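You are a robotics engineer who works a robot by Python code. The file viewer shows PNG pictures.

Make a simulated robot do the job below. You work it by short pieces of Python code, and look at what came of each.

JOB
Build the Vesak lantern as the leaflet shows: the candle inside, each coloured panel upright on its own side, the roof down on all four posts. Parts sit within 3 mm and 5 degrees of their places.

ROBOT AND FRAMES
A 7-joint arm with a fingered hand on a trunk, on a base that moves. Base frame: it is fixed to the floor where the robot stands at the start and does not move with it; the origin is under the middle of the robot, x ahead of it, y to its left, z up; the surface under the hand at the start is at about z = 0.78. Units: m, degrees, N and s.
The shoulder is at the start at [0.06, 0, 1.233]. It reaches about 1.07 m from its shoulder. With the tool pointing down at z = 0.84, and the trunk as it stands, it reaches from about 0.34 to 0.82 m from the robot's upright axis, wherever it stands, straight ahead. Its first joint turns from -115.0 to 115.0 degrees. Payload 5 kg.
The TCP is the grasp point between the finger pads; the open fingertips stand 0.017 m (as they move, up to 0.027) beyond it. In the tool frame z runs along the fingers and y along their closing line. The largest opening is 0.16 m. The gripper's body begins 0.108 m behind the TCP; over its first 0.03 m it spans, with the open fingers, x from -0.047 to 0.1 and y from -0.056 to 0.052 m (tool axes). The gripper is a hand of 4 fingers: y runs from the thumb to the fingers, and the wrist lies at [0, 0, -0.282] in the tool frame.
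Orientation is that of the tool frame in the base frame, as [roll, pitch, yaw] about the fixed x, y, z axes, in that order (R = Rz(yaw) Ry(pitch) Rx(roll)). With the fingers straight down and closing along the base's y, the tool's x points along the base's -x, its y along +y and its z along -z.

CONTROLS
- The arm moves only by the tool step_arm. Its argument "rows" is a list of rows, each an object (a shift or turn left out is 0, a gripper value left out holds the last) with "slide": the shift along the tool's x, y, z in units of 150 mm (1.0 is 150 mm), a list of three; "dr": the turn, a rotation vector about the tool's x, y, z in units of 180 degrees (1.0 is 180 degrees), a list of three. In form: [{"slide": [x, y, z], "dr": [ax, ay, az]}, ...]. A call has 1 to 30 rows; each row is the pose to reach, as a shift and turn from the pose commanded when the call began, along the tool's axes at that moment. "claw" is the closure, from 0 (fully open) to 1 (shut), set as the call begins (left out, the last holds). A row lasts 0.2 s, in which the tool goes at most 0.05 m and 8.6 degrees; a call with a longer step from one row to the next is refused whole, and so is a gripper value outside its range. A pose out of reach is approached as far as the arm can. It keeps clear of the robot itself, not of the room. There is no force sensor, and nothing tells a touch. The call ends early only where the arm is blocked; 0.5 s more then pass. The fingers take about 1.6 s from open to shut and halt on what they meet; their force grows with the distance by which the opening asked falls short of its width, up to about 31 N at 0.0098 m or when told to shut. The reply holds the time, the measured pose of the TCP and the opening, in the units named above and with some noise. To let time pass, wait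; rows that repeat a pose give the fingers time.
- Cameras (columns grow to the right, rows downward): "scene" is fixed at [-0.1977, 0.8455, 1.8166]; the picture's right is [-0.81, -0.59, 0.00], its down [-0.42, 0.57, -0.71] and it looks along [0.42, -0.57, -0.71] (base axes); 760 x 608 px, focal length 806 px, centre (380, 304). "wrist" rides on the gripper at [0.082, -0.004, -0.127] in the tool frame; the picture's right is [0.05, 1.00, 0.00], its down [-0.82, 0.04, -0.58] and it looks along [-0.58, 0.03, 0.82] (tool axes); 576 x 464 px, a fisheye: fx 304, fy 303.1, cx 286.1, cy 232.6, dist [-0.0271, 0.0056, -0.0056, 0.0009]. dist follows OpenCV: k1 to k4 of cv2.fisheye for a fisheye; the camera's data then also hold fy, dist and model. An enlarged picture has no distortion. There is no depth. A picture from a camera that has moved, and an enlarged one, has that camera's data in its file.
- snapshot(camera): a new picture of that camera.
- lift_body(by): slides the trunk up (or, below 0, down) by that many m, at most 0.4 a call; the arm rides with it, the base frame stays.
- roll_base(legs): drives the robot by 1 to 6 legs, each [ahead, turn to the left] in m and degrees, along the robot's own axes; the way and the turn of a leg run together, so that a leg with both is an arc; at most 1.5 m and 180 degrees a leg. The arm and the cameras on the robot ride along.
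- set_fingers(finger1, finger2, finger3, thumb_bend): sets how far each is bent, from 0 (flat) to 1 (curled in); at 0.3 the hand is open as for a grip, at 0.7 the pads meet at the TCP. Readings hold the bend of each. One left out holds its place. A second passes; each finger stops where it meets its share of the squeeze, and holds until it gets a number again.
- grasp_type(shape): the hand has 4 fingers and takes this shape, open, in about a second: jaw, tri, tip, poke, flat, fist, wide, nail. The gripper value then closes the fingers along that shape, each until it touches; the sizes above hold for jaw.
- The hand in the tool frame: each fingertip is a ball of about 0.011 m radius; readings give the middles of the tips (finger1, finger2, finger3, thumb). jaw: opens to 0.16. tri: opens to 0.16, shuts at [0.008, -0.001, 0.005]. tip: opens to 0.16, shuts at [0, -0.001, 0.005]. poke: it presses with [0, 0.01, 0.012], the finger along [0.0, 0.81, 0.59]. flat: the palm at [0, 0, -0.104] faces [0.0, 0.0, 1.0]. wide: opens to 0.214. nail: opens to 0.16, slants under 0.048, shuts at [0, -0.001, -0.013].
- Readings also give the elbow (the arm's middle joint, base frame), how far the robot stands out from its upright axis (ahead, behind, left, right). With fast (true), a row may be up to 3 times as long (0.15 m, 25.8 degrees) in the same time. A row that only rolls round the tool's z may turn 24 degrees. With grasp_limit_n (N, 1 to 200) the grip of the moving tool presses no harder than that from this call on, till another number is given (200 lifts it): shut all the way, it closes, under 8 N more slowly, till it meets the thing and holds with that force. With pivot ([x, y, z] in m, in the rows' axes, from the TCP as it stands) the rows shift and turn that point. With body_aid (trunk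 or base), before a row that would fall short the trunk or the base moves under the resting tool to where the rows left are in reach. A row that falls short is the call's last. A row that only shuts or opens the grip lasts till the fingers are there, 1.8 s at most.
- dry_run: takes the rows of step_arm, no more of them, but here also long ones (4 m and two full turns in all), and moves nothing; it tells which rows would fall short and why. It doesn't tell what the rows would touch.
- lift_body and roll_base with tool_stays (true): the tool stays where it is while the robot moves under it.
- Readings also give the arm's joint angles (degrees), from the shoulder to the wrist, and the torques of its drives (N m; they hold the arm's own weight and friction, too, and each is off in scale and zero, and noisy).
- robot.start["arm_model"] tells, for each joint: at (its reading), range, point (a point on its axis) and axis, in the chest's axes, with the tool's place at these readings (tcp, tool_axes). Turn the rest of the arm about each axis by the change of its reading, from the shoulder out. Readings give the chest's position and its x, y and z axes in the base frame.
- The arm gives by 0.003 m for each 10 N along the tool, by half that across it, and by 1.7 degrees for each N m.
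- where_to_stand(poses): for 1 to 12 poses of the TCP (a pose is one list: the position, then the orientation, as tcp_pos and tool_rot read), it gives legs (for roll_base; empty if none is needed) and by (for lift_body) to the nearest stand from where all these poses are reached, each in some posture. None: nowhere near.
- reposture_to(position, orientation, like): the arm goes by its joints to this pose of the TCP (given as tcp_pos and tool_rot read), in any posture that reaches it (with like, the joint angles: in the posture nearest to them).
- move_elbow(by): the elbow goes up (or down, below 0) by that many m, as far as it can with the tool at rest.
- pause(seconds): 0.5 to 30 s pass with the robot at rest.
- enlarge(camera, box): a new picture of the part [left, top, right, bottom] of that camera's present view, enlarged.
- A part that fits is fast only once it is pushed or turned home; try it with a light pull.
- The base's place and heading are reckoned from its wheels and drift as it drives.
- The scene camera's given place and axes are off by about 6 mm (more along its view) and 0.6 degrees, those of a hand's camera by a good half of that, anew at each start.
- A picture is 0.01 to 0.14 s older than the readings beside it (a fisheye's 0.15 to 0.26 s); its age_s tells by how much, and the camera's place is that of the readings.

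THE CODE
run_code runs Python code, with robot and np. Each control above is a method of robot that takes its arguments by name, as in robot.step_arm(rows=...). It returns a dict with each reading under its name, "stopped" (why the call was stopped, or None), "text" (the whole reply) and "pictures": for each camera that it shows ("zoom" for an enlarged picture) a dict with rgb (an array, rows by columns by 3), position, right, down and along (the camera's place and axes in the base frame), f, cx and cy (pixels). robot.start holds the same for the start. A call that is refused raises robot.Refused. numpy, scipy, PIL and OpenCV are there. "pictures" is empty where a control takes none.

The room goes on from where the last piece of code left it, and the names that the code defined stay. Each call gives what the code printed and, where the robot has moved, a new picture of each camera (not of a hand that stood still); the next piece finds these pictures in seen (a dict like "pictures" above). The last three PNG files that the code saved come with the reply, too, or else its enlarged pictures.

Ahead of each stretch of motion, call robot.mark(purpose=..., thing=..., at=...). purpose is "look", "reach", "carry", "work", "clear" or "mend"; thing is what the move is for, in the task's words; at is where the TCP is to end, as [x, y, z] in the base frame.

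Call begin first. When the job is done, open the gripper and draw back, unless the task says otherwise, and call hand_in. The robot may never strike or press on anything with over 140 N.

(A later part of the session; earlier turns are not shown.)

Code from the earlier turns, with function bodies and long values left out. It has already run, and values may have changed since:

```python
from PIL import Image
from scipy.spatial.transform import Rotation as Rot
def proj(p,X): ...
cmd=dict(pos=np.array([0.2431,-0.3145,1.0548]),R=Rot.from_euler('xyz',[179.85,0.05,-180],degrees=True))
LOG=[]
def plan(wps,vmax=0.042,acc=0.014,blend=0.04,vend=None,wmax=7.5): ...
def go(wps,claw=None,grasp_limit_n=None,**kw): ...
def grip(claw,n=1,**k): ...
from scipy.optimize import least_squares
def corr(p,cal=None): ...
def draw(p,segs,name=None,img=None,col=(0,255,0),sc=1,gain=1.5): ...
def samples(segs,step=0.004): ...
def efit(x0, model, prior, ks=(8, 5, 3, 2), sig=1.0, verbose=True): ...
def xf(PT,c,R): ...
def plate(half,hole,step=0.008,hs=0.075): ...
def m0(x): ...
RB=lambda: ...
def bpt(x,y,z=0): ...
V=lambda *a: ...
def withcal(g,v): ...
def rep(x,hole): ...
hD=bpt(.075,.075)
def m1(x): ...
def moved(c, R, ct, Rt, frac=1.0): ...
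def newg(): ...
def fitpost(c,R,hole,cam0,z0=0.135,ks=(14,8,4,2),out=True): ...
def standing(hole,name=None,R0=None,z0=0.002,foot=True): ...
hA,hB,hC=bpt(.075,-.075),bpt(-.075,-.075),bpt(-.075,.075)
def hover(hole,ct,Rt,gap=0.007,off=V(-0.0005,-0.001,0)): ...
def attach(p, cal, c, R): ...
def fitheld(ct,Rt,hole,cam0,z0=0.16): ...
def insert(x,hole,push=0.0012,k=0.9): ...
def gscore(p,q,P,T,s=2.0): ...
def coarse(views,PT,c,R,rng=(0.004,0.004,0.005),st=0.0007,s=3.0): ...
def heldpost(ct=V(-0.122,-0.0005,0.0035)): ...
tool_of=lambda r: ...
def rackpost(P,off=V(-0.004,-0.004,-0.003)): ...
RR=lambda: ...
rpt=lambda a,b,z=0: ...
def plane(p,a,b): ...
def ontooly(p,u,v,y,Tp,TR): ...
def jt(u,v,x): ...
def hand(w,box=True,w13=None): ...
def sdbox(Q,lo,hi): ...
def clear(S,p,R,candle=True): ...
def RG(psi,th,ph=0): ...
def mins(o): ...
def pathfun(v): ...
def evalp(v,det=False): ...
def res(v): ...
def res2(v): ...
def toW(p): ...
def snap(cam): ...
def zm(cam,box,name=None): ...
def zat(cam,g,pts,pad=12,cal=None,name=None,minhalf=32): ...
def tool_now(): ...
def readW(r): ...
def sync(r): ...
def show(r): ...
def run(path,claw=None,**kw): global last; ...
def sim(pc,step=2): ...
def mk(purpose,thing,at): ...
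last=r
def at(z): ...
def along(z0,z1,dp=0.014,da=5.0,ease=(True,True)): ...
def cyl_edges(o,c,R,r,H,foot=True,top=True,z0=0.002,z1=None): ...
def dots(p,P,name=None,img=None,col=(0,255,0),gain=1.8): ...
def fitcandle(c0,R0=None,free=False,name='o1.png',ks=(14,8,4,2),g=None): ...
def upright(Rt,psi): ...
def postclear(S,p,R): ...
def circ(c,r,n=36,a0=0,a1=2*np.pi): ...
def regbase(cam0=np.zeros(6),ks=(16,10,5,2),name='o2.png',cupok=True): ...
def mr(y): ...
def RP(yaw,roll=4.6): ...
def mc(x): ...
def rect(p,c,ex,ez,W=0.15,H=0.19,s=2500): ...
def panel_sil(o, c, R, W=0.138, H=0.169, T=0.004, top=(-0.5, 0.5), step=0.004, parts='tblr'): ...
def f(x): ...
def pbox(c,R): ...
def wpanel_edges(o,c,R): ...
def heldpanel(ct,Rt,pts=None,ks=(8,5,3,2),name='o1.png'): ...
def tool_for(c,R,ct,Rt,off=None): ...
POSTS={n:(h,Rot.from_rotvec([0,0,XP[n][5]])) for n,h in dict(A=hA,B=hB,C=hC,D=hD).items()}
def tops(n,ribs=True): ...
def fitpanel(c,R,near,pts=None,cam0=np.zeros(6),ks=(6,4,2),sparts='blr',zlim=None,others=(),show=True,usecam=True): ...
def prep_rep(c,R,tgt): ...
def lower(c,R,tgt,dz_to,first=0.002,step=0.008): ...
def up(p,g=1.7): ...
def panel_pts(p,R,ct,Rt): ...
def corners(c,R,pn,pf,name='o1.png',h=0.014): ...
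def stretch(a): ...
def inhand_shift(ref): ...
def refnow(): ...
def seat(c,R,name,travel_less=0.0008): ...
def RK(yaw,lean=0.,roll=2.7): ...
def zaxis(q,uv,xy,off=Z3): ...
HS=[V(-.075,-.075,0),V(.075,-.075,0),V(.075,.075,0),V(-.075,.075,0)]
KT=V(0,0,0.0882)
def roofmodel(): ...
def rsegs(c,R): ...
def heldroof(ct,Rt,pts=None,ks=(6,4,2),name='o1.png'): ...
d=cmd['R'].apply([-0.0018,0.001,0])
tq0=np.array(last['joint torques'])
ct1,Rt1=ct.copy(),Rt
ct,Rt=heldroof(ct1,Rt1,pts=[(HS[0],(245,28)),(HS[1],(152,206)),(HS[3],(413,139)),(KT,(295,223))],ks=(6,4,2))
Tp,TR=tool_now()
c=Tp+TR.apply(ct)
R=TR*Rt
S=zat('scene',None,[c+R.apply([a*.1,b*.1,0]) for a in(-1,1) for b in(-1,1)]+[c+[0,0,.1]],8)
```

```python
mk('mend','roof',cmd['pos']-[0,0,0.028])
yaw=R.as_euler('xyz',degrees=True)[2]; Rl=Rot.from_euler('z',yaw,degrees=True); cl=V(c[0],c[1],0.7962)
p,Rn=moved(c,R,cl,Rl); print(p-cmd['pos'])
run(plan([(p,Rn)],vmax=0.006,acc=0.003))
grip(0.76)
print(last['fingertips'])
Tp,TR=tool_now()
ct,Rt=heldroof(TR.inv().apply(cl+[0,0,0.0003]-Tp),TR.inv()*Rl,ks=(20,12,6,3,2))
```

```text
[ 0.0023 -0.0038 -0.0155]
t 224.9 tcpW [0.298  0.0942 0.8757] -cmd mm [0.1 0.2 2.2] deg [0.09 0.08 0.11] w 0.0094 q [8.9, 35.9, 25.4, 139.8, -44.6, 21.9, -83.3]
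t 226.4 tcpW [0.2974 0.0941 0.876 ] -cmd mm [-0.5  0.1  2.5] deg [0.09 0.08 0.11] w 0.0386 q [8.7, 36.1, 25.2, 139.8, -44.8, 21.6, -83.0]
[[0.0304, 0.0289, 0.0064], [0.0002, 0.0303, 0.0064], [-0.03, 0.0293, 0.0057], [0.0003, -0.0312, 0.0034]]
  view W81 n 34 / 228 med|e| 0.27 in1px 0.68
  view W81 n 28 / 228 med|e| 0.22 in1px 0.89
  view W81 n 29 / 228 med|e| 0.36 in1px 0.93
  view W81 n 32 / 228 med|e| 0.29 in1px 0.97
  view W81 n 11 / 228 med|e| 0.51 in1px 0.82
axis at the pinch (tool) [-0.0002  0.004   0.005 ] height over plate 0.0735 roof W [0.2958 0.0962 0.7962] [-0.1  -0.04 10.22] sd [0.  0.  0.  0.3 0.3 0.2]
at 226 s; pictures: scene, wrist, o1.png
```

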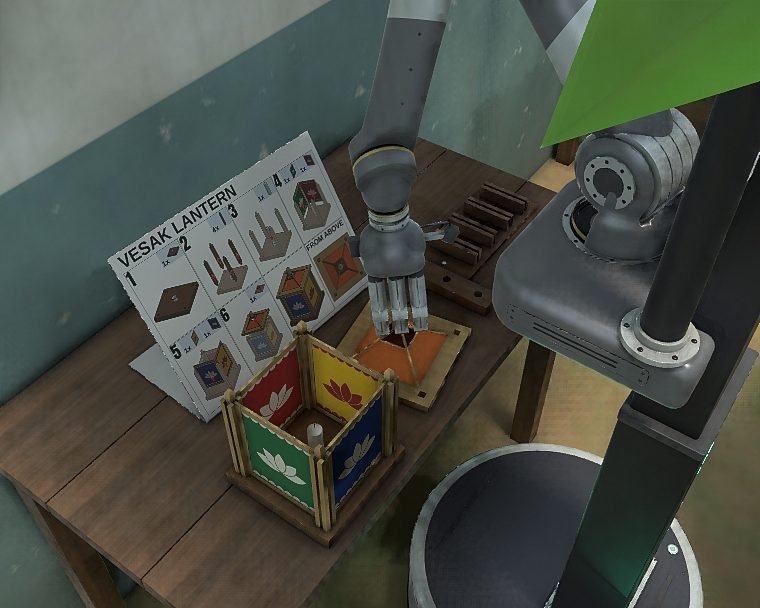

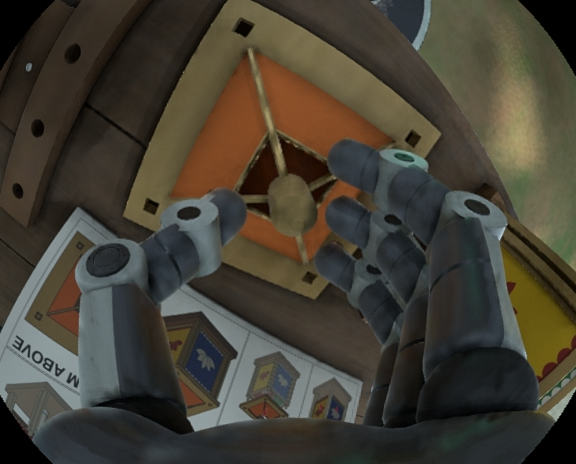

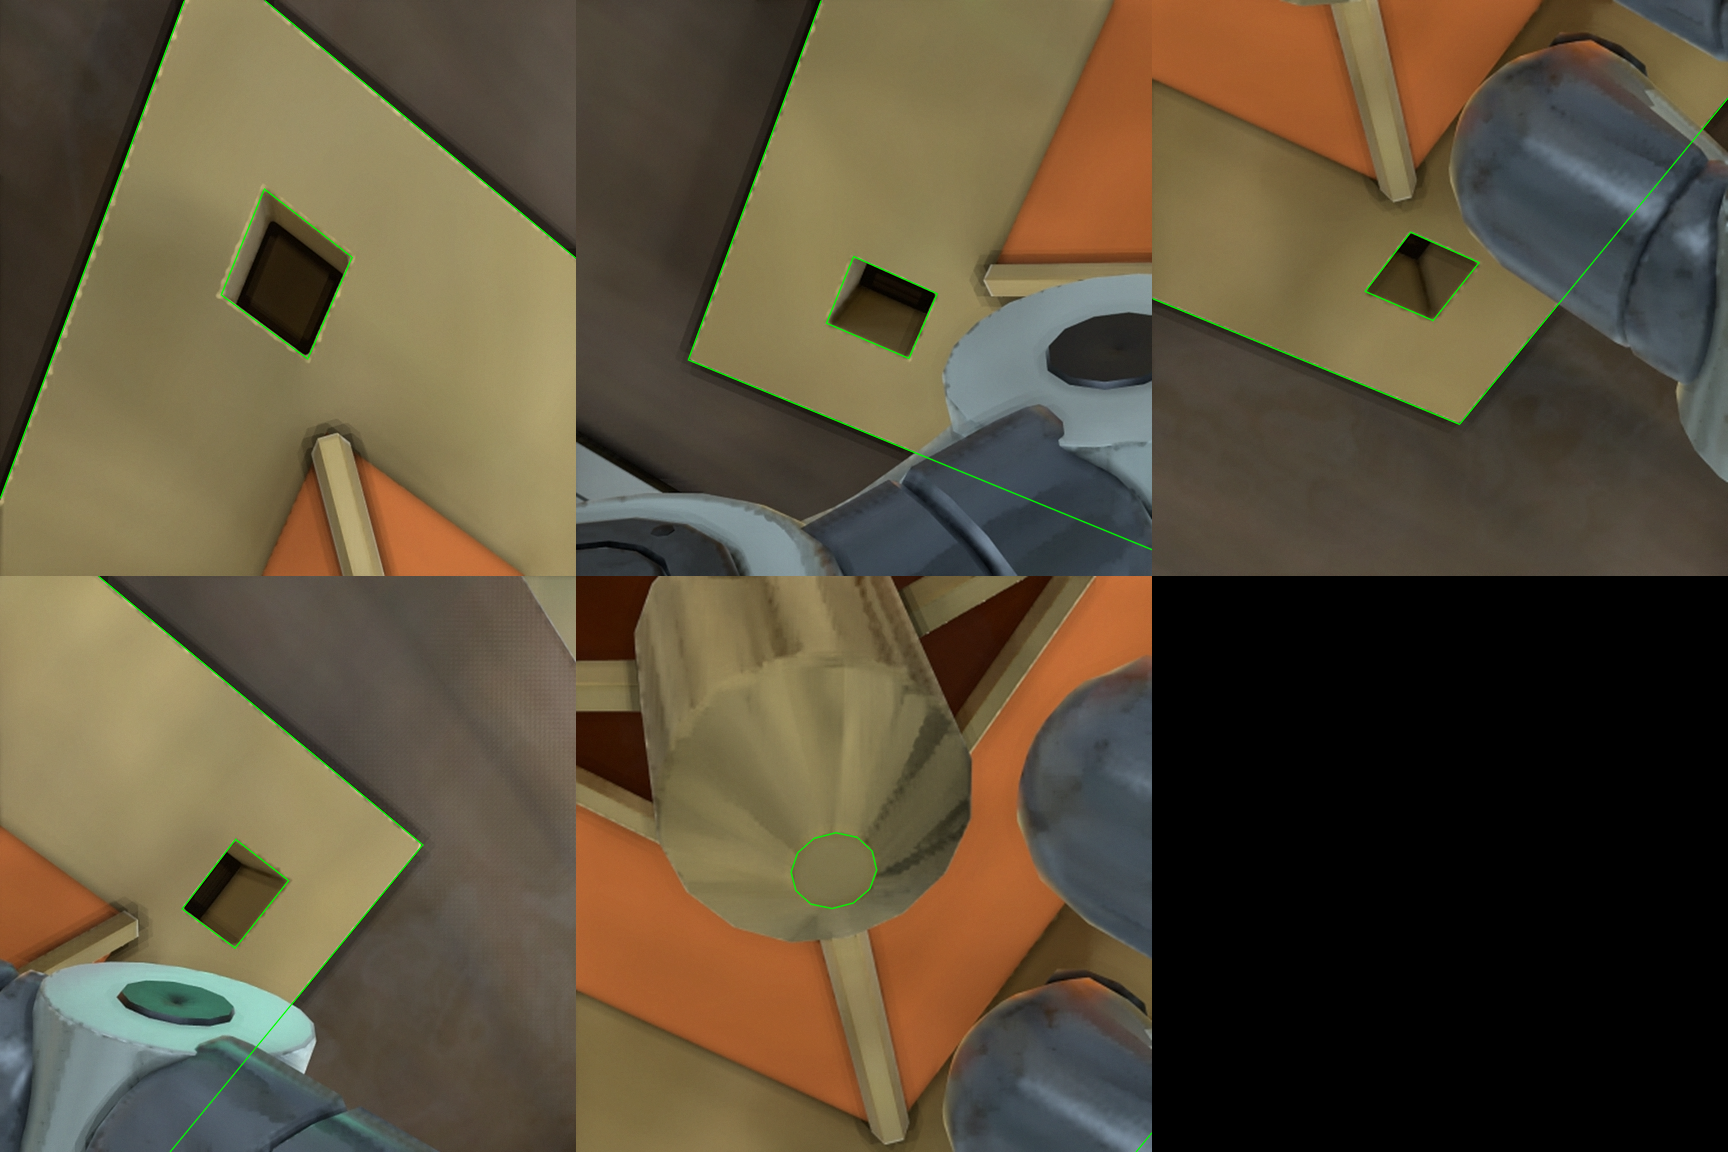

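```python
Tp,TR=tool_now(); c=Tp+TR.apply(ct); R=TR*Rt
dR=Rot.from_euler('z',-7,degrees=True); axp=cmd['pos']+cmd['R'].apply([-0.0002,0.004,0.005])
Rn=dR*cmd['R']; p=axp+[0,0,-0.0115]-Rn.apply([0,0.003,0.005])
print(p-cmd['pos'])
run(plan([(p,Rn)],vmax=0.008,acc=0.005))
grip(1.0,grasp_limit_n=16); print(last['fingertips'])
r=robot.pause(seconds=1.2); last=r; print(r['fingertips'],r['gripper_width'])
Tp,TR=tool_now()
ct,Rt=heldroof(TR.inv().apply(c-Tp),TR.inv()*R,ks=(20,12,6,3,2))
```

```text
[-0.0008  0.0006 -0.0114]
t 227.4 tcpW [0.2975 0.0936 0.8631] -cmd mm [ 0.4 -1.   1.1] deg [-0.03  0.1   0.22] w 0.0388 q [6.7, 37.5, 22.3, 139.6, -43.1, 18.4, -76.8]
t 229.1 tcpW [0.2976 0.0936 0.8633] -cmd mm [ 0.5 -1.   1.3] deg [ 0.16 -0.02  0.21] w 0.0102 q [6.7, 37.5, 22.3, 139.6, -43.1, 18.4, -76.8]
[[0.0299, 0.0085, 0.0061], [0.0002, 0.0256, 0.0065], [-0.0295, 0.0086, 0.0052], [-0.0005, -0.0187, 0.0032]]
[[0.0297, 0.003, 0.0025], [-0.0001, 0.0284, 0.0063], [-0.0303, 0.0028, 0.0034], [0.0007, -0.013, 0.0023]] 0.0079
  view W82 n 1 / 228 med|e| 0.07 in1px 1.0
  view W82 n 22 / 228 med|e| 0.55 in1px 0.77
  view W82 n 19 / 228 med|e| 0.8 in1px 0.58
  view W82 n 2 / 228 med|e| 0.05 in1px 1.0
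  view W82 n 6 / 228 med|e| 0.25 in1px 1.0
axis at the pinch (tool) [-0.0012  0.003   0.005 ] height over plate 0.066 roof W [0.2961 0.0979 0.7929] [ 0.48  0.05 11.41] sd [0.  0.  0.1 0.5 0.5 0.5]
at 230 s; pictures: scene, wrist, o1.png
```

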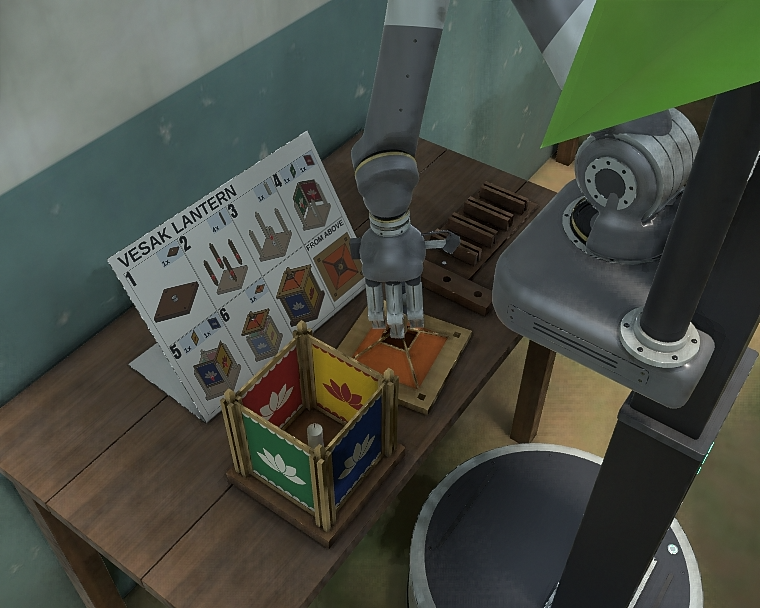

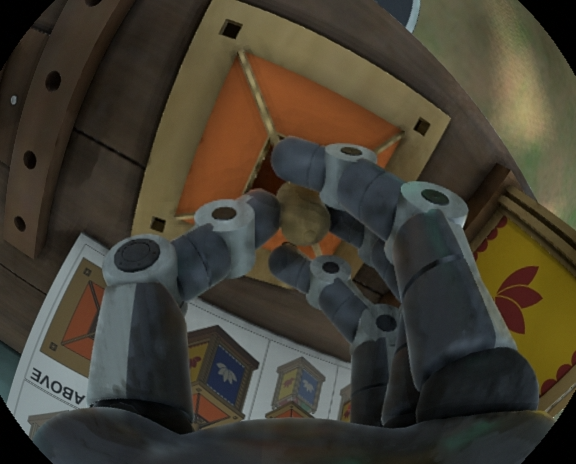

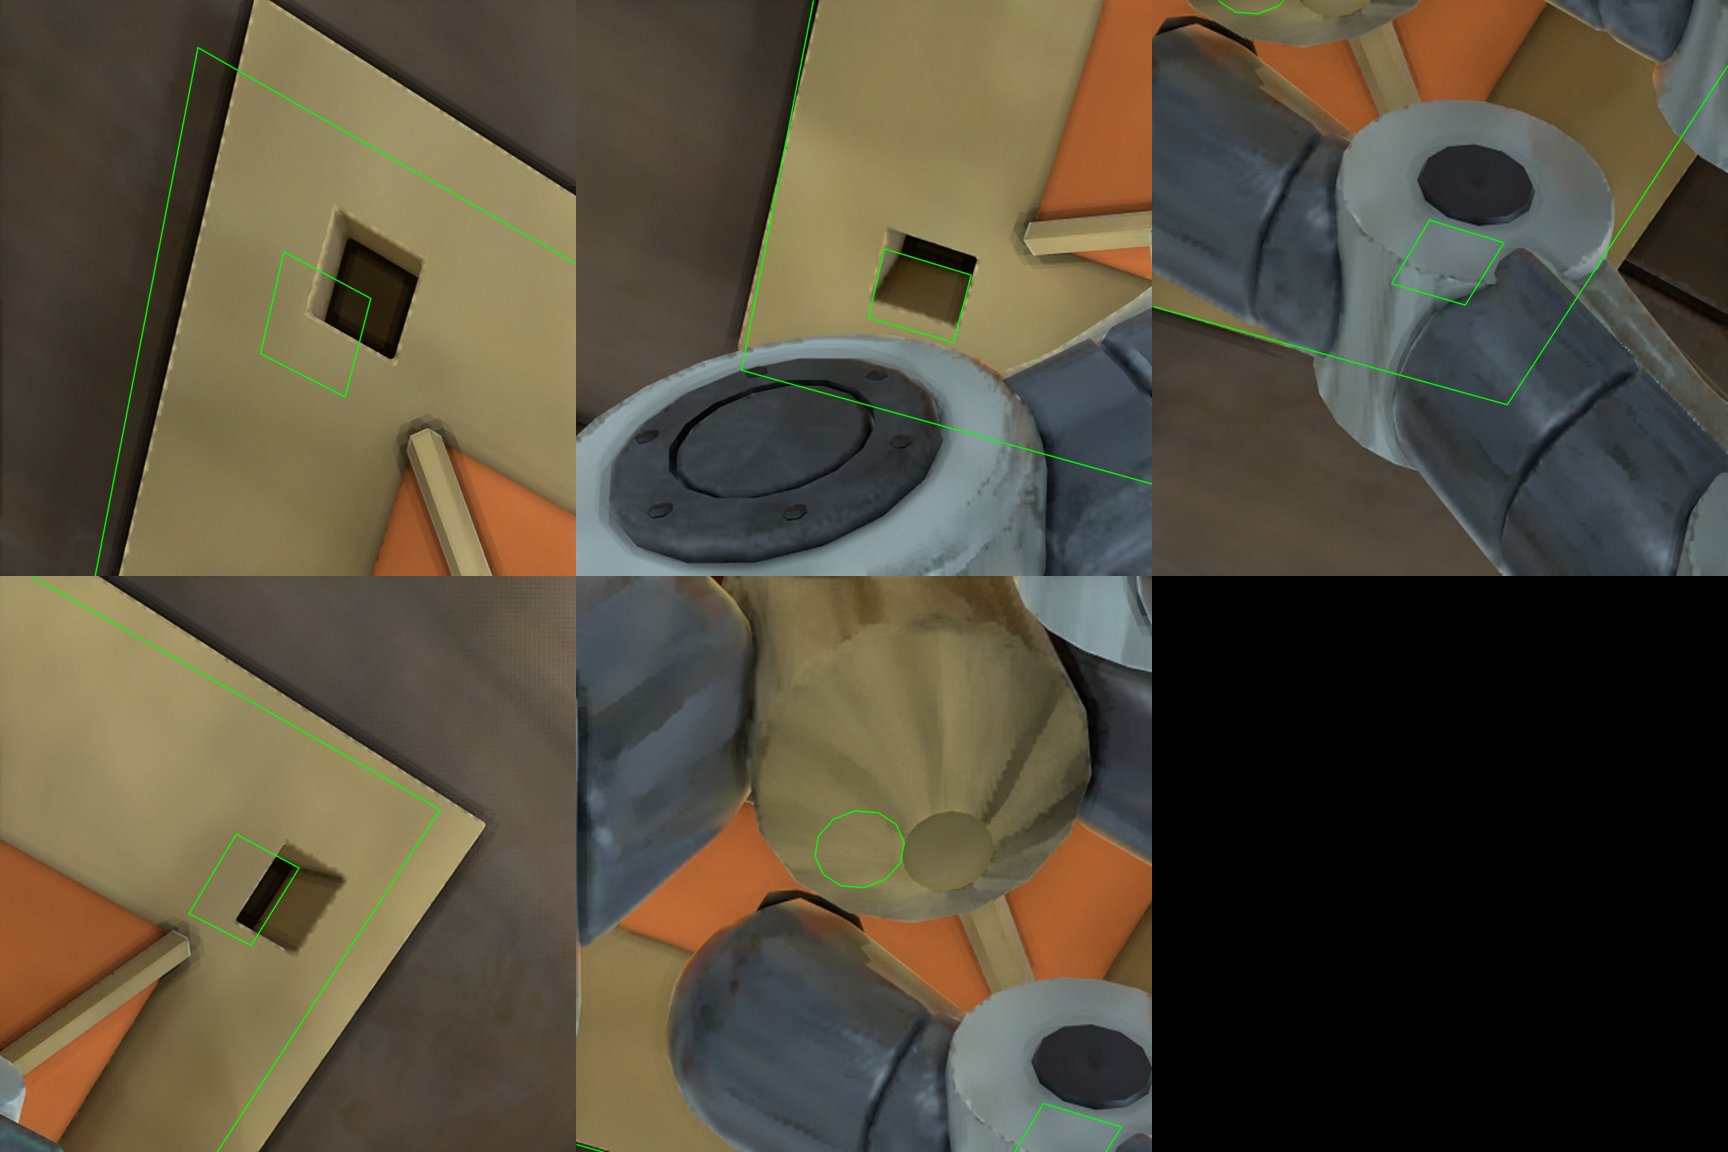

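```python
ct,Rt=heldroof(ct,Rt,pts=[(HS[0],(231,29)),(HS[1],(158,224)),(HS[3],(422,126)),(KT,(304,238))],ks=(6,4,2),name='o2.png')
ct1,Rt1=ct.copy(),Rt
mk('carry','roof',bpt(0,0,0.184+0.067)+[0.008,-0.004,0])
go([(cmd['pos']+[0,0,0.025],cmd['R'])],vmax=0.012,acc=0.004)
print(last['fingertips'])
ct,Rt=heldroof(ct,Rt,ks=(14,8,4,2))
print('shift',((ct-ct1)*1e3).round(1),np.degrees((Rt*Rt1.inv()).as_rotvec()).round(2))
```

```text
pts res [-1.4  0.2  0.2 -0.8  0.5  1.1  0.6 -0.3]
  view W83 n 34 / 228 med|e| 0.27 in1px 0.91
  view W83 n 18 / 228 med|e| 0.34 in1px 0.94
  view W83 n 12 / 228 med|e| 0.64 in1px 0.75
  view W83 n 35 / 228 med|e| 0.22 in1px 0.83
  view W83 n 4 / 228 med|e| 0.61 in1px 0.75
axis at the pinch (tool) [0.0009 0.0073 0.005 ] height over plate 0.0633 roof W [0.2919 0.1    0.7963] [0.1  0.29 9.6 ] sd [0.  0.  0.  0.7 0.5 0.2]
t 231.6 tcpW [0.2971 0.0952 0.8895] -cmd mm [-0.   0.6  2.5] deg [0.02 0.02 0.32] w 0.0082 q [11.1, 33.7, 27.3, 140.5, -41.0, 22.6, -80.7]
[[0.0297, 0.003, 0.0025], [-0.0001, 0.0284, 0.0063], [-0.0295, 0.0017, 0.0031], [0.0007, -0.013, 0.0023]]
  view W84 n 34 / 228 med|e| 0.23 in1px 0.82
  view W84 n 27 / 228 med|e| 0.43 in1px 0.63
  view W84 n 20 / 228 med|e| 0.27 in1px 0.8
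  view W84 n 38 / 228 med|e| 0.25 in1px 0.87
  view W84 n 12 / 228 med|e| 0.68 in1px 0.83
axis at the pinch (tool) [0.001  0.0079 0.005 ] height over plate 0.063 roof W [0.2928 0.0988 0.823 ] [-0.54 -0.56  9.37] sd [0.  0.  0.  0.3 0.3 0.2]
shift [-0.3 -0.3 -0.5] [ 0.82 -0.37  0.18]
at 232 s; pictures: scene, wrist, o2.png, o1.png
```

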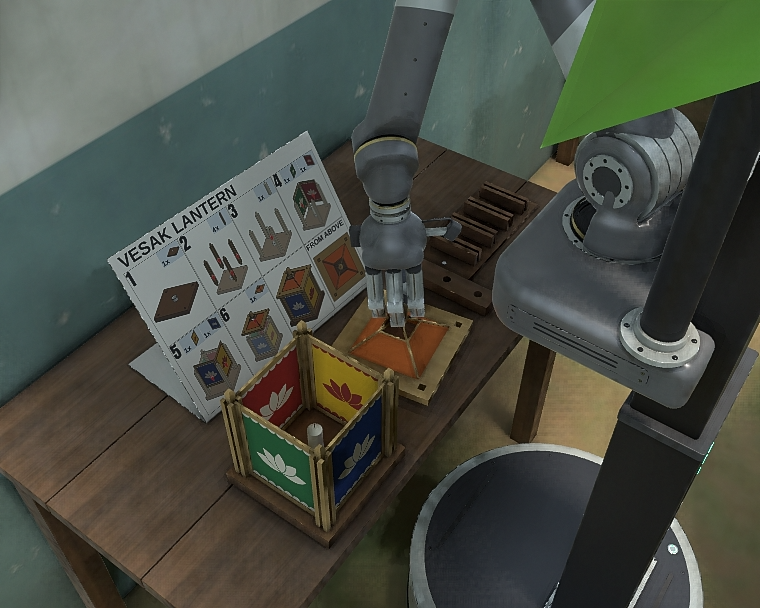

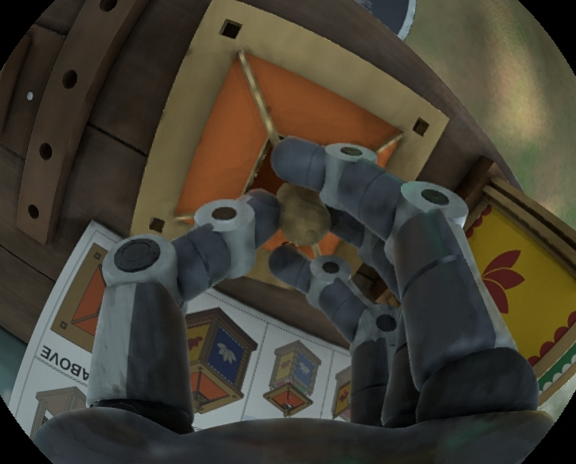

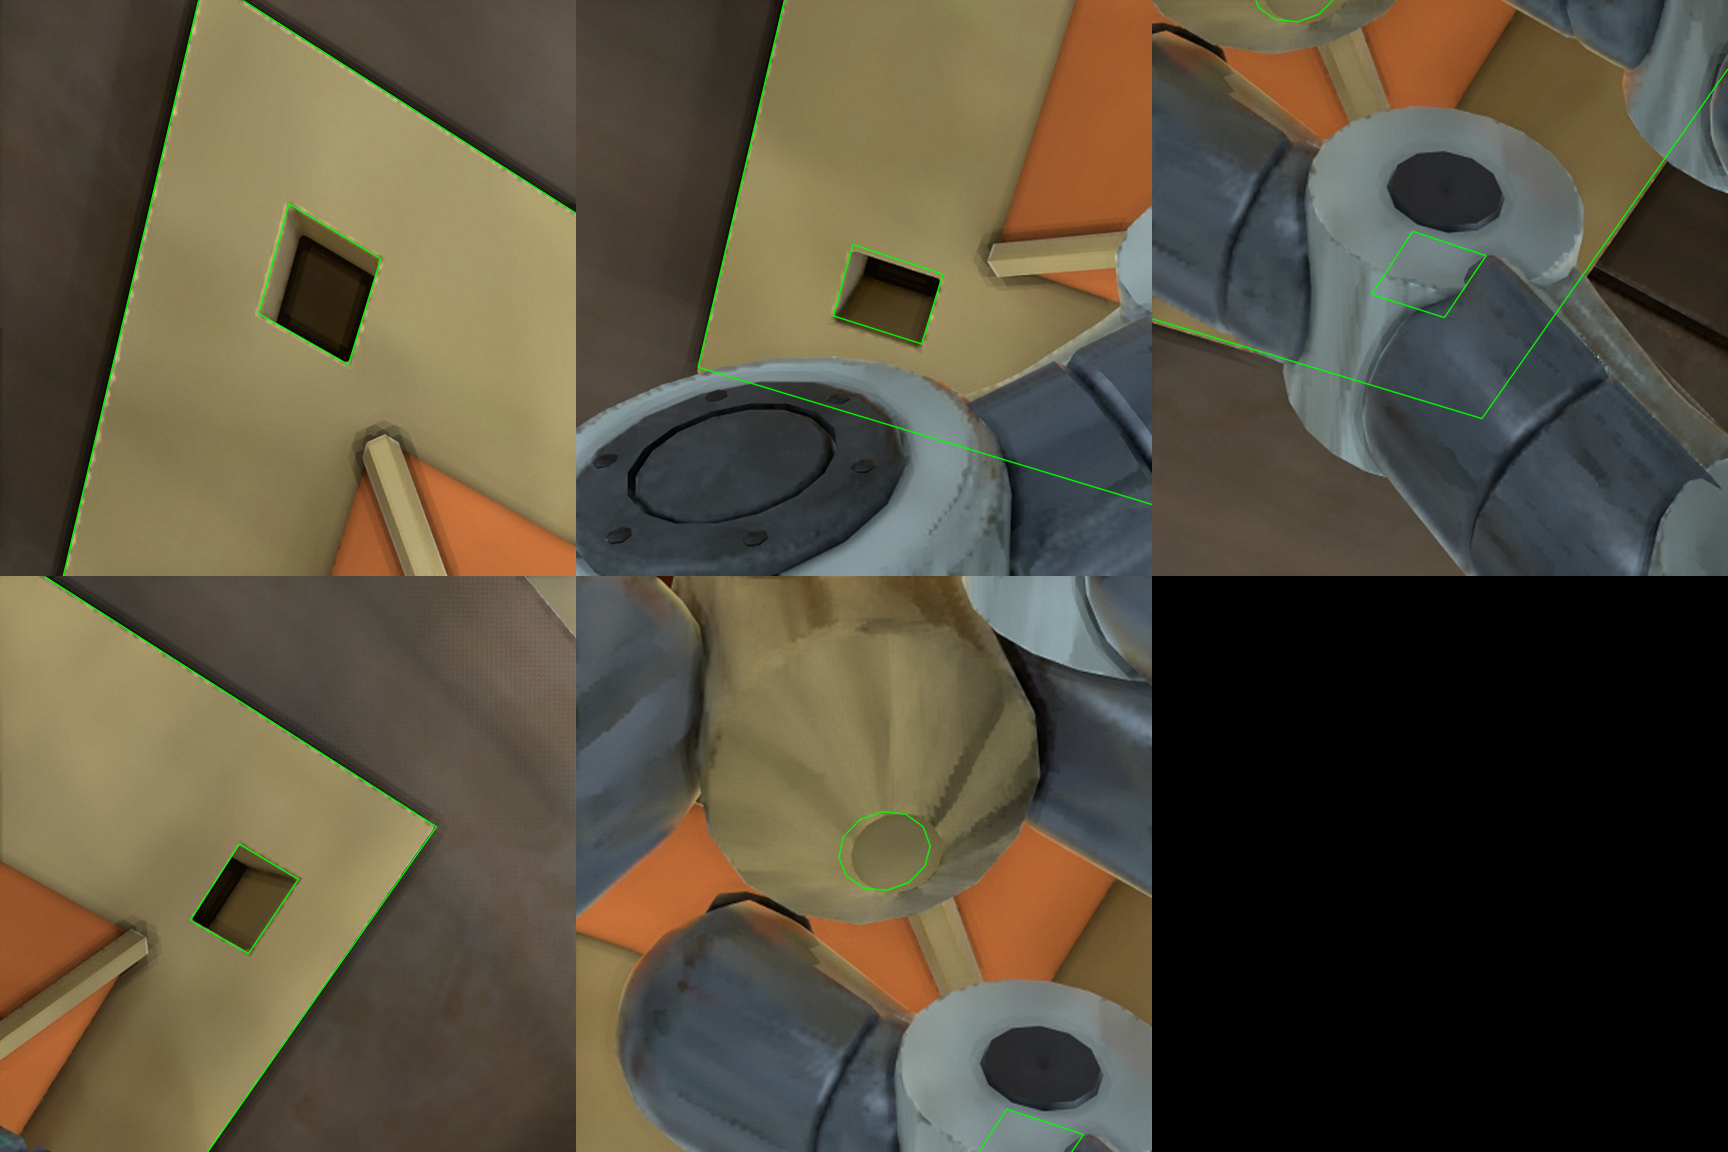

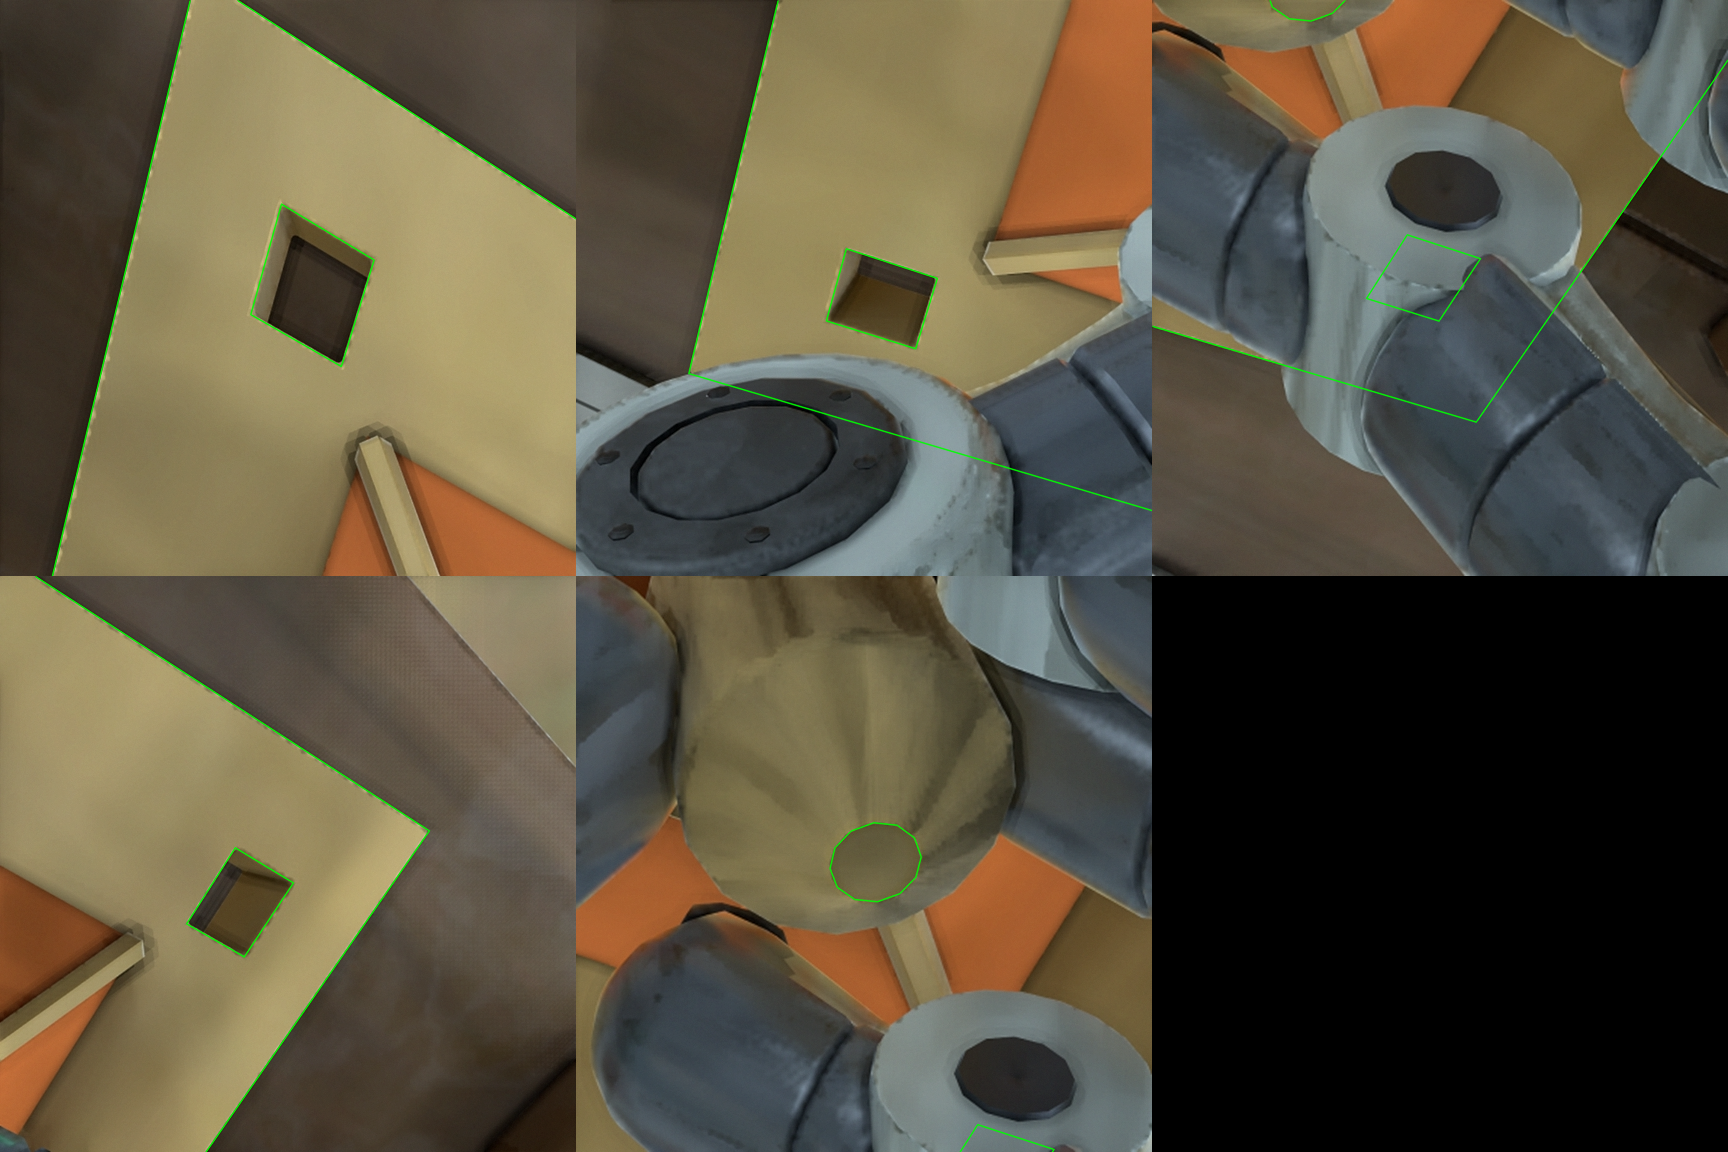

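```python
RSEAT=(bpt(0,0,0.184),RB())
ph,Rh=tool_for(RSEAT[0]+[0,0,0.027],RSEAT[1],ct,Rt,V(0.0045,0.003,0)); print(ph,Rh.as_euler('xyz',degrees=True))
p0=cmd['pos']; Rm=Rot.concatenate([cmd['R'],Rh]).mean()
wp=[(V(p0[0]+0.025,p0[1],ph[2]+0.022),Rm),(V(ph[0]+0.003,ph[1]-0.015,ph[2]+0.02),Rh),(ph,Rh)]
pc=plan(wp,vmax=0.026,acc=0.005,blend=0.045); ok=sim(pc,3); dm=1
tips=np.array([h+[0,0,.188] for h in(hA,hB,hC,hD)])
for p,R_ in pc:
    c_=p-V(0.0045,0.003,0)+R_.apply(ct); Rr=R_*Rt; Q=Rr.inv().apply(np.vstack([tips-[0,0,z] for z in(0,.02,.05,.1,.15)])-c_)
    d=sdbox(Q,V(-.095,-.095,-.014),V(.095,.095,0)).min(); dm=min(dm,d); print(c_.round(3),round(d,3),end=' | ')
if ok and dm>0.007:
    run(pc); print(last['fingertips'])
    ct1,Rt1=ct.copy(),Rt
    ct,Rt=heldroof(ct,Rt,ks=(14,8,4,2))
    print('shift',((ct-ct1)*1e3).round(1),np.degrees((Rt*Rt1.inv()).as_rotvec()).round(2))
    Tp,TR=tool_now(); c=Tp-V(0.0045,0.003,0.002)+TR.apply(ct); R=TR*Rt
    S=zat('scene',None,[c+R.apply([a*.1,b*.1,0]) for a in(-1,1) for b in(-1,1)]+[c+[0,0,.05]],8); draw(S,rsegs(c,R),'o2.png')
```

```text
[0.2686 0.3491 1.0796] [ 173.4452   -5.7828 -156.6608]
[0.297 0.095 0.89 ] [ 12.  33.  28. 141. -41.  23. -81.] 0.0 elbow [ 0.25 -0.03  1.54] wrist [0.34 0.08 1.17]
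[0.302 0.095 0.928] [ 19.  28.  36. 141. -36.  30. -88.] 0.0 elbow [ 0.22 -0.05  1.56] wrist [0.34 0.08 1.21]
[0.311 0.095 1.002] [  31.   17.   49.  139.  -25.   43. -103.] 0.0 elbow [ 0.15 -0.05  1.6 ] wrist [0.35 0.08 1.28]
[0.319 0.098 1.079] [  41.    4.   56.  135.  -14.   58. -120.] 0.0 elbow [ 0.07 -0.01  1.62] wrist [0.36 0.08 1.36]
[0.307 0.166 1.101] [  36.    3.   61.  132.  -12.   62. -111.] 0.0 elbow [0.07 0.01 1.62] wrist [0.35 0.15 1.38]
[0.291 0.243 1.1  ] [ 25.  10.  64. 128. -18.  60. -91.] 0.0 elbow [ 0.1  -0.    1.61] wrist [0.33 0.23 1.38]
[0.275 0.316 1.099] [ 10.  17.  62. 123. -25.  60. -74.] 0.0 elbow [0.15 0.01 1.6 ] wrist [0.31 0.3  1.38]
[0.269 0.347 1.082] [  2.  22.  58. 120. -29.  58. -66.] 0.0002 elbow [0.18 0.03 1.58] wrist [0.31 0.33 1.36]
[0.269 0.349 1.08 ] [  1.  23.  58. 120. -29.  58. -65.] 0.0 elbow [0.18 0.03 1.58] wrist [0.31 0.33 1.36]
23 every row is in reach
[0.288 0.097 0.823] 0.079 | [0.289 0.097 0.831] 0.078 | [0.29  0.097 0.843] 0.078 | [0.292 0.098 0.861] 0.079 | [0.295 0.098 0.884] 0.08 | [0.298 0.098 0.909] 0.08 | [0.301 0.098 0.935] 0.081 | [0.304 0.098 0.961] 0.082 | [0.307 0.098 0.987] 0.082 | [0.309 0.102 1.012] 0.08 | [0.308 0.119 1.03 ] 0.067 | [0.303 0.145 1.034] 0.048 | [0.298 0.17  1.034] 0.032 | [0.292 0.196 1.034] 0.03 | [0.287 0.221 1.034] 0.03 | [0.282 0.247 1.033] 0.03 | [0.276 0.272 1.033] 0.029 | [0.271 0.297 1.033] 0.029 | [0.266 0.32  1.032] 0.028 | [0.263 0.337 1.028] 0.025 | [0.261 0.347 1.021] 0.017 | [0.26  0.352 1.015] 0.011 | [0.259 0.353 1.013] 0.009 | t 236.6 tcpW [0.2684 0.3483 1.0805] -cmd mm [-0.2 -0.8  0.9] deg [-0.23  0.14  0.02] w 0.0075 q [-0.5, 22.0, 56.0, 120.1, -27.9, 58.2, -66.4]
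[[0.0297, 0.003, 0.0025], [-0.0001, 0.0284, 0.0063], [-0.0295, 0.0017, 0.0031], [0.0008, -0.0138, 0.0034]]
  view W85 n 22 / 228 med|e| 0.38 in1px 0.86
  view W85 n 17 / 228 med|e| 0.61 in1px 0.88
  view W85 n 14 / 228 med|e| 0.8 in1px 0.64
  view W85 n 23 / 228 med|e| 0.25 in1px 0.96
  view W85 n 3 / 228 med|e| 0.26 in1px 1.0
axis at the pinch (tool) [0.0002 0.0099 0.005 ] height over plate 0.0622 roof W [0.2648 0.358  1.0139] [-0.61  0.21  0.39] sd [0.  0.  0.  0.8 0.4 0.3]
shift [-0.5  1.7 -0.9] [0.41 0.16 0.4 ]
at 237 s; pictures: scene, wrist, o1.png, o2.png
```

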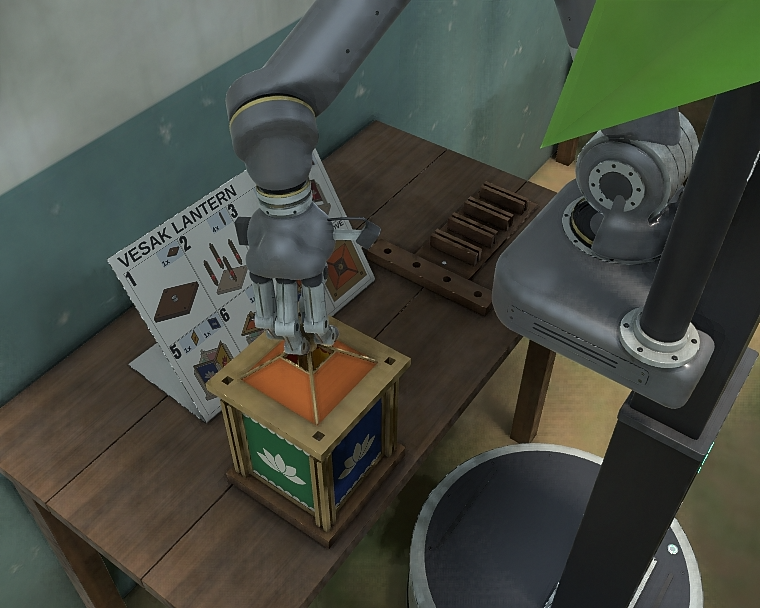

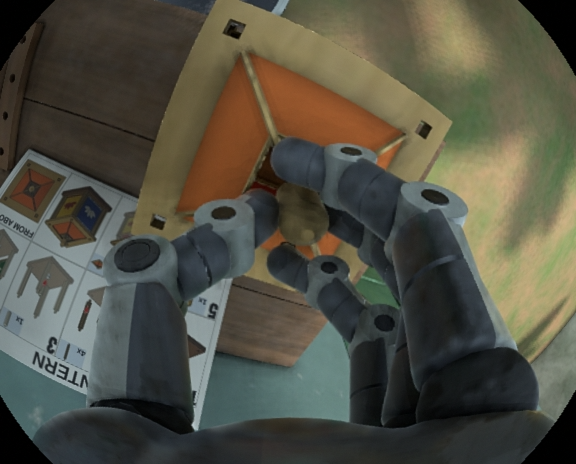

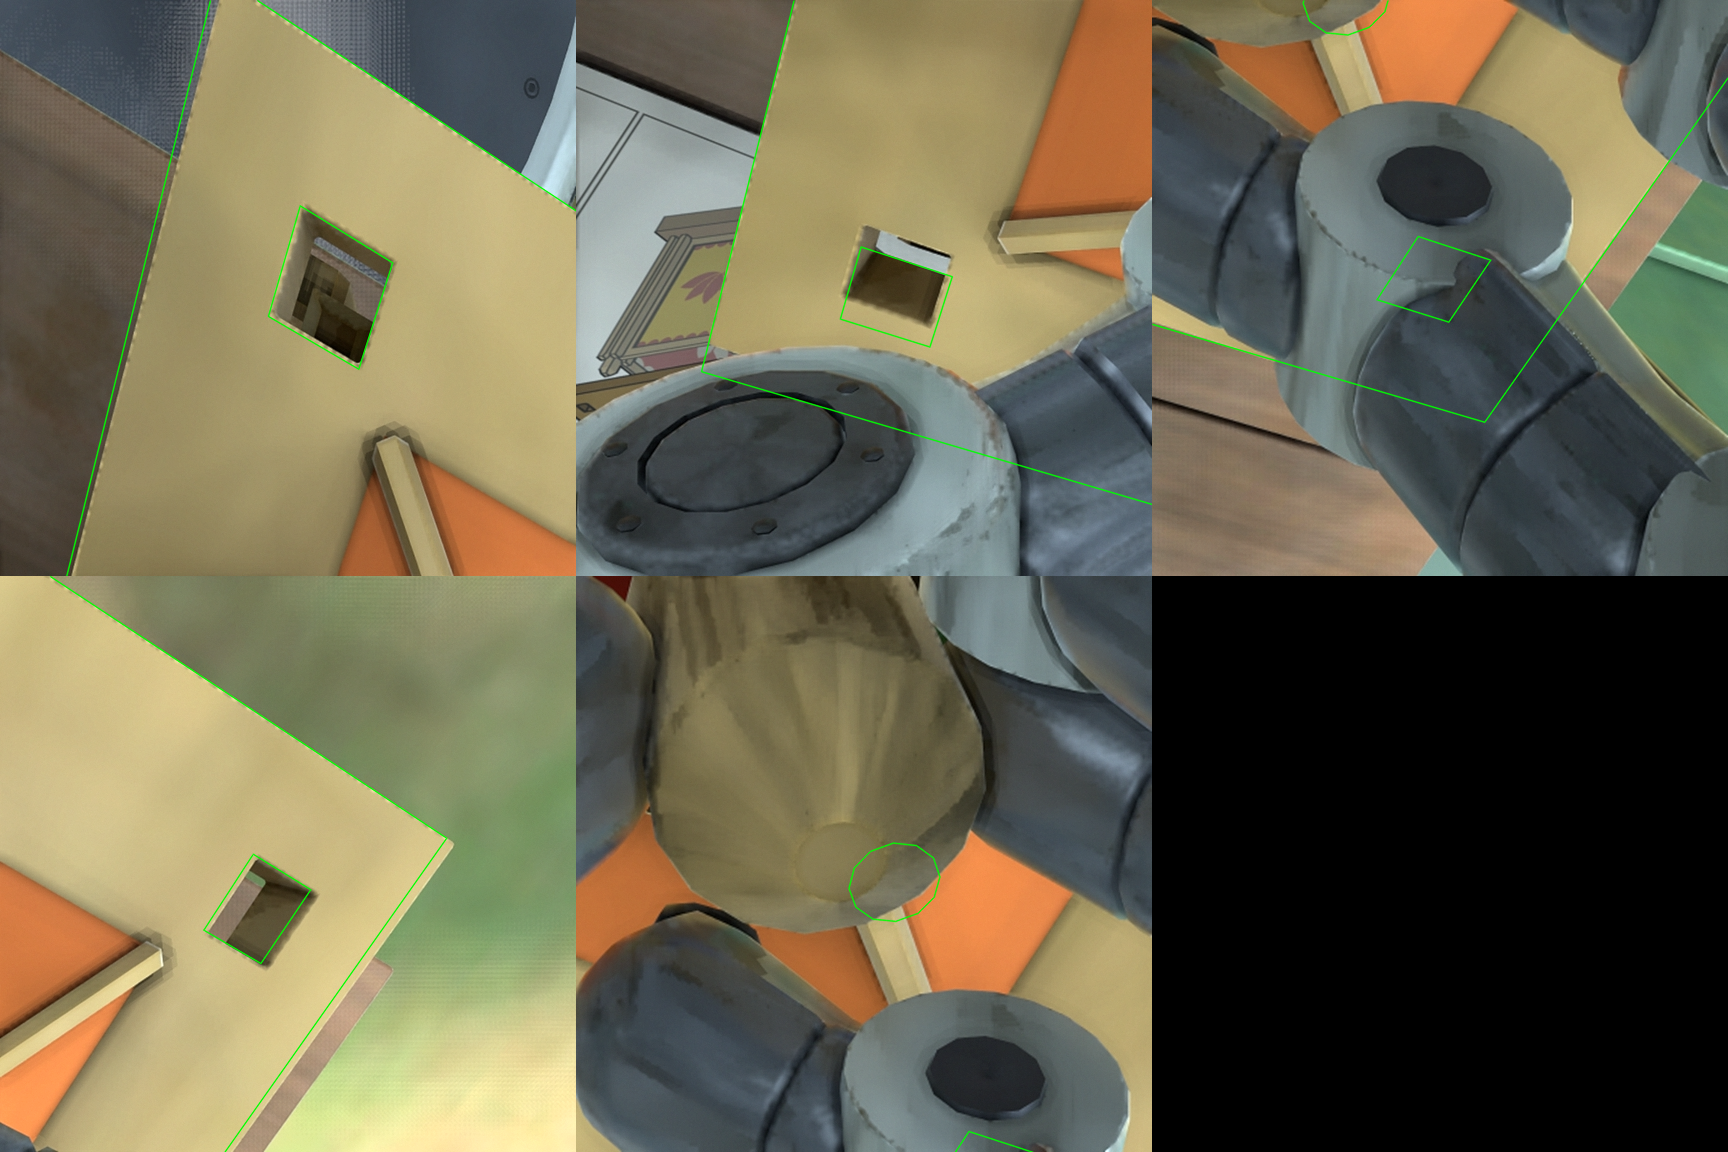

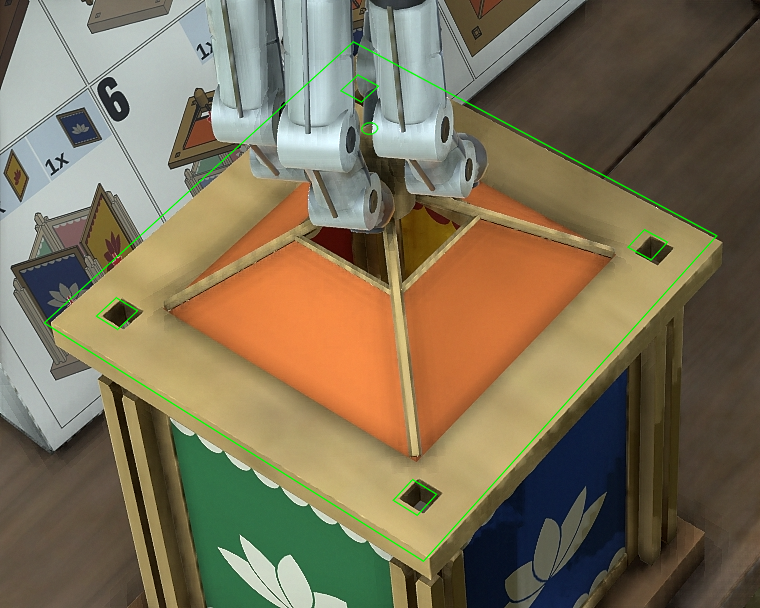

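```python
ct,Rt=heldroof(ct1,Rt1,pts=[(HS[0],(234.5,29)),(HS[1],(158,221)),(HS[3],(424,129)),(KT,(302,237))],ks=(6,4,2),name=None)
print('shift',((ct-ct1)*1e3).round(1),np.degrees((Rt*Rt1.inv()).as_rotvec()).round(2))
LOW=samples([(V(-.095,-.095,-.014),V(-.095,.095,-.014)),(V(-.095,.095,-.014),V(.095,.095,-.014))],0.005)
RS=plate(0.095,0.0057,step=0.005); RS=(np.r_[RS[0],LOW[0]],np.r_[RS[1],LOW[1]])
def rsegs2(c,R): return rsegs(c,R)+[(c+R.apply(a),c+R.apply(b)) for a,b in[(V(-.095,-.095,-.014),V(-.095,.095,-.014)),(V(-.095,.095,-.014),V(.095,.095,-.014))]]
def sceneroof(c,R,pts=None,ks=(10,6,3,2),sz=0.003,sr=0.02,name='o2.png'):
    pose=lambda x:(c+x[:3],Rot.from_rotvec(x[3:])*R); pr=lambda x:x/[.005,.005,sz,sr,sr,.02]; x=np.zeros(6)
    if pts is not None:
        f=lambda x:np.r_[np.concatenate([proj(corr(p),pose(x)[0]+pose(x)[1].apply(P))[0]-uv for p,P,uv in pts]),pr(x)]
        x=least_squares(f,x,x_scale=0.001).x
    c_,R_=pose(x); Zs=[zat('scene',None,[c_+R_.apply(h)],0,minhalf=45) for h in(HS[0],HS[3],HS[2])]; Q=[corr(z) for z in Zs]
    x,sd=efit(x,lambda x:[(z,q,*xf(RS,*pose(x))) for z,q in zip(Zs,Q)],pr,ks=ks); c_,R_=pose(x)
    if name: Image.fromarray(np.hstack([draw(z,rsegs2(c_,R_),gain=1.3)[:,76:684] for z in Zs])).save(name)
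    print('sd',(sd*1e3).round(2)); return c_,R_
def roof_rep(c,R):
    print('centre-seat mm',((c-RSEAT[0])*1e3).round(1),'rot',np.degrees((R*RSEAT[1].inv()).as_rotvec()).round(2))
    for h,n in zip(HS,'BADC'): print(' ',n,((c+R.apply(h-[0,0,.014])-(POSTS[n][0]+POSTS[n][1].apply([0,0,.188])))*1e3).round(1),end='')
    print()
Tp,TR=tool_now(); c=Tp-V(0.0045,0.003,0.002)+TR.apply(ct); R=TR*Rt; roof_rep(c,R)
c,R=sceneroof(c,R,pts=[(S,HS[0],(654,248)),(S,HS[3],(418,497)),(S,HS[2],(122,316))],ks=(6,3,2)); roof_rep(c,R)
```

```text
pts res [-1.2 -0.2  0.4 -0.5  0.2  1.1  0.4 -0.3]
  view W86 n 33 / 228 med|e| 0.26 in1px 0.88
  view W86 n 23 / 228 med|e| 0.62 in1px 0.74
  view W86 n 13 / 228 med|e| 1.15 in1px 0.46
  view W86 n 36 / 228 med|e| 0.31 in1px 0.78
  view W86 n 3 / 228 med|e| 0.25 in1px 1.0
axis at the pinch (tool) [0.0007 0.0067 0.005 ] height over plate 0.0638 roof W [0.2647 0.3572 1.012 ] [ 1.52  1.04 -0.03] sd [0.  0.  0.1 0.8 0.5 0.2]
shift [-0.2  0.7  1. ] [-1.9   0.07  0.59]
centre-seat mm [ 0.7  0.9 24.4] rot [ 1.51  1.05 -0.82]
  B [-0.8  2.1  5.4]  A [-0.8  0.   2.7]  D [ 1.4 -0.   6.7]  C [1.4 2.1 9.4]
  view S n 77 / 292 med|e| 0.24 in1px 0.95
  view S n 97 / 292 med|e| 0.3 in1px 0.95
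  view S n 79 / 292 med|e| 0.39 in1px 0.95
sd [0.15 0.15 0.26 0.62 0.69 0.4 ]
centre-seat mm [-1.2  0.4 24.5] rot [ 1.08  0.81 -0.48]
  B [-2.2  1.1  5.8]  A [-2.2 -0.2  3.7]  D [-0.9 -0.2  6.6]  C [-0.9  1.1  8.6]
at 237 s; pictures: o2.png
```

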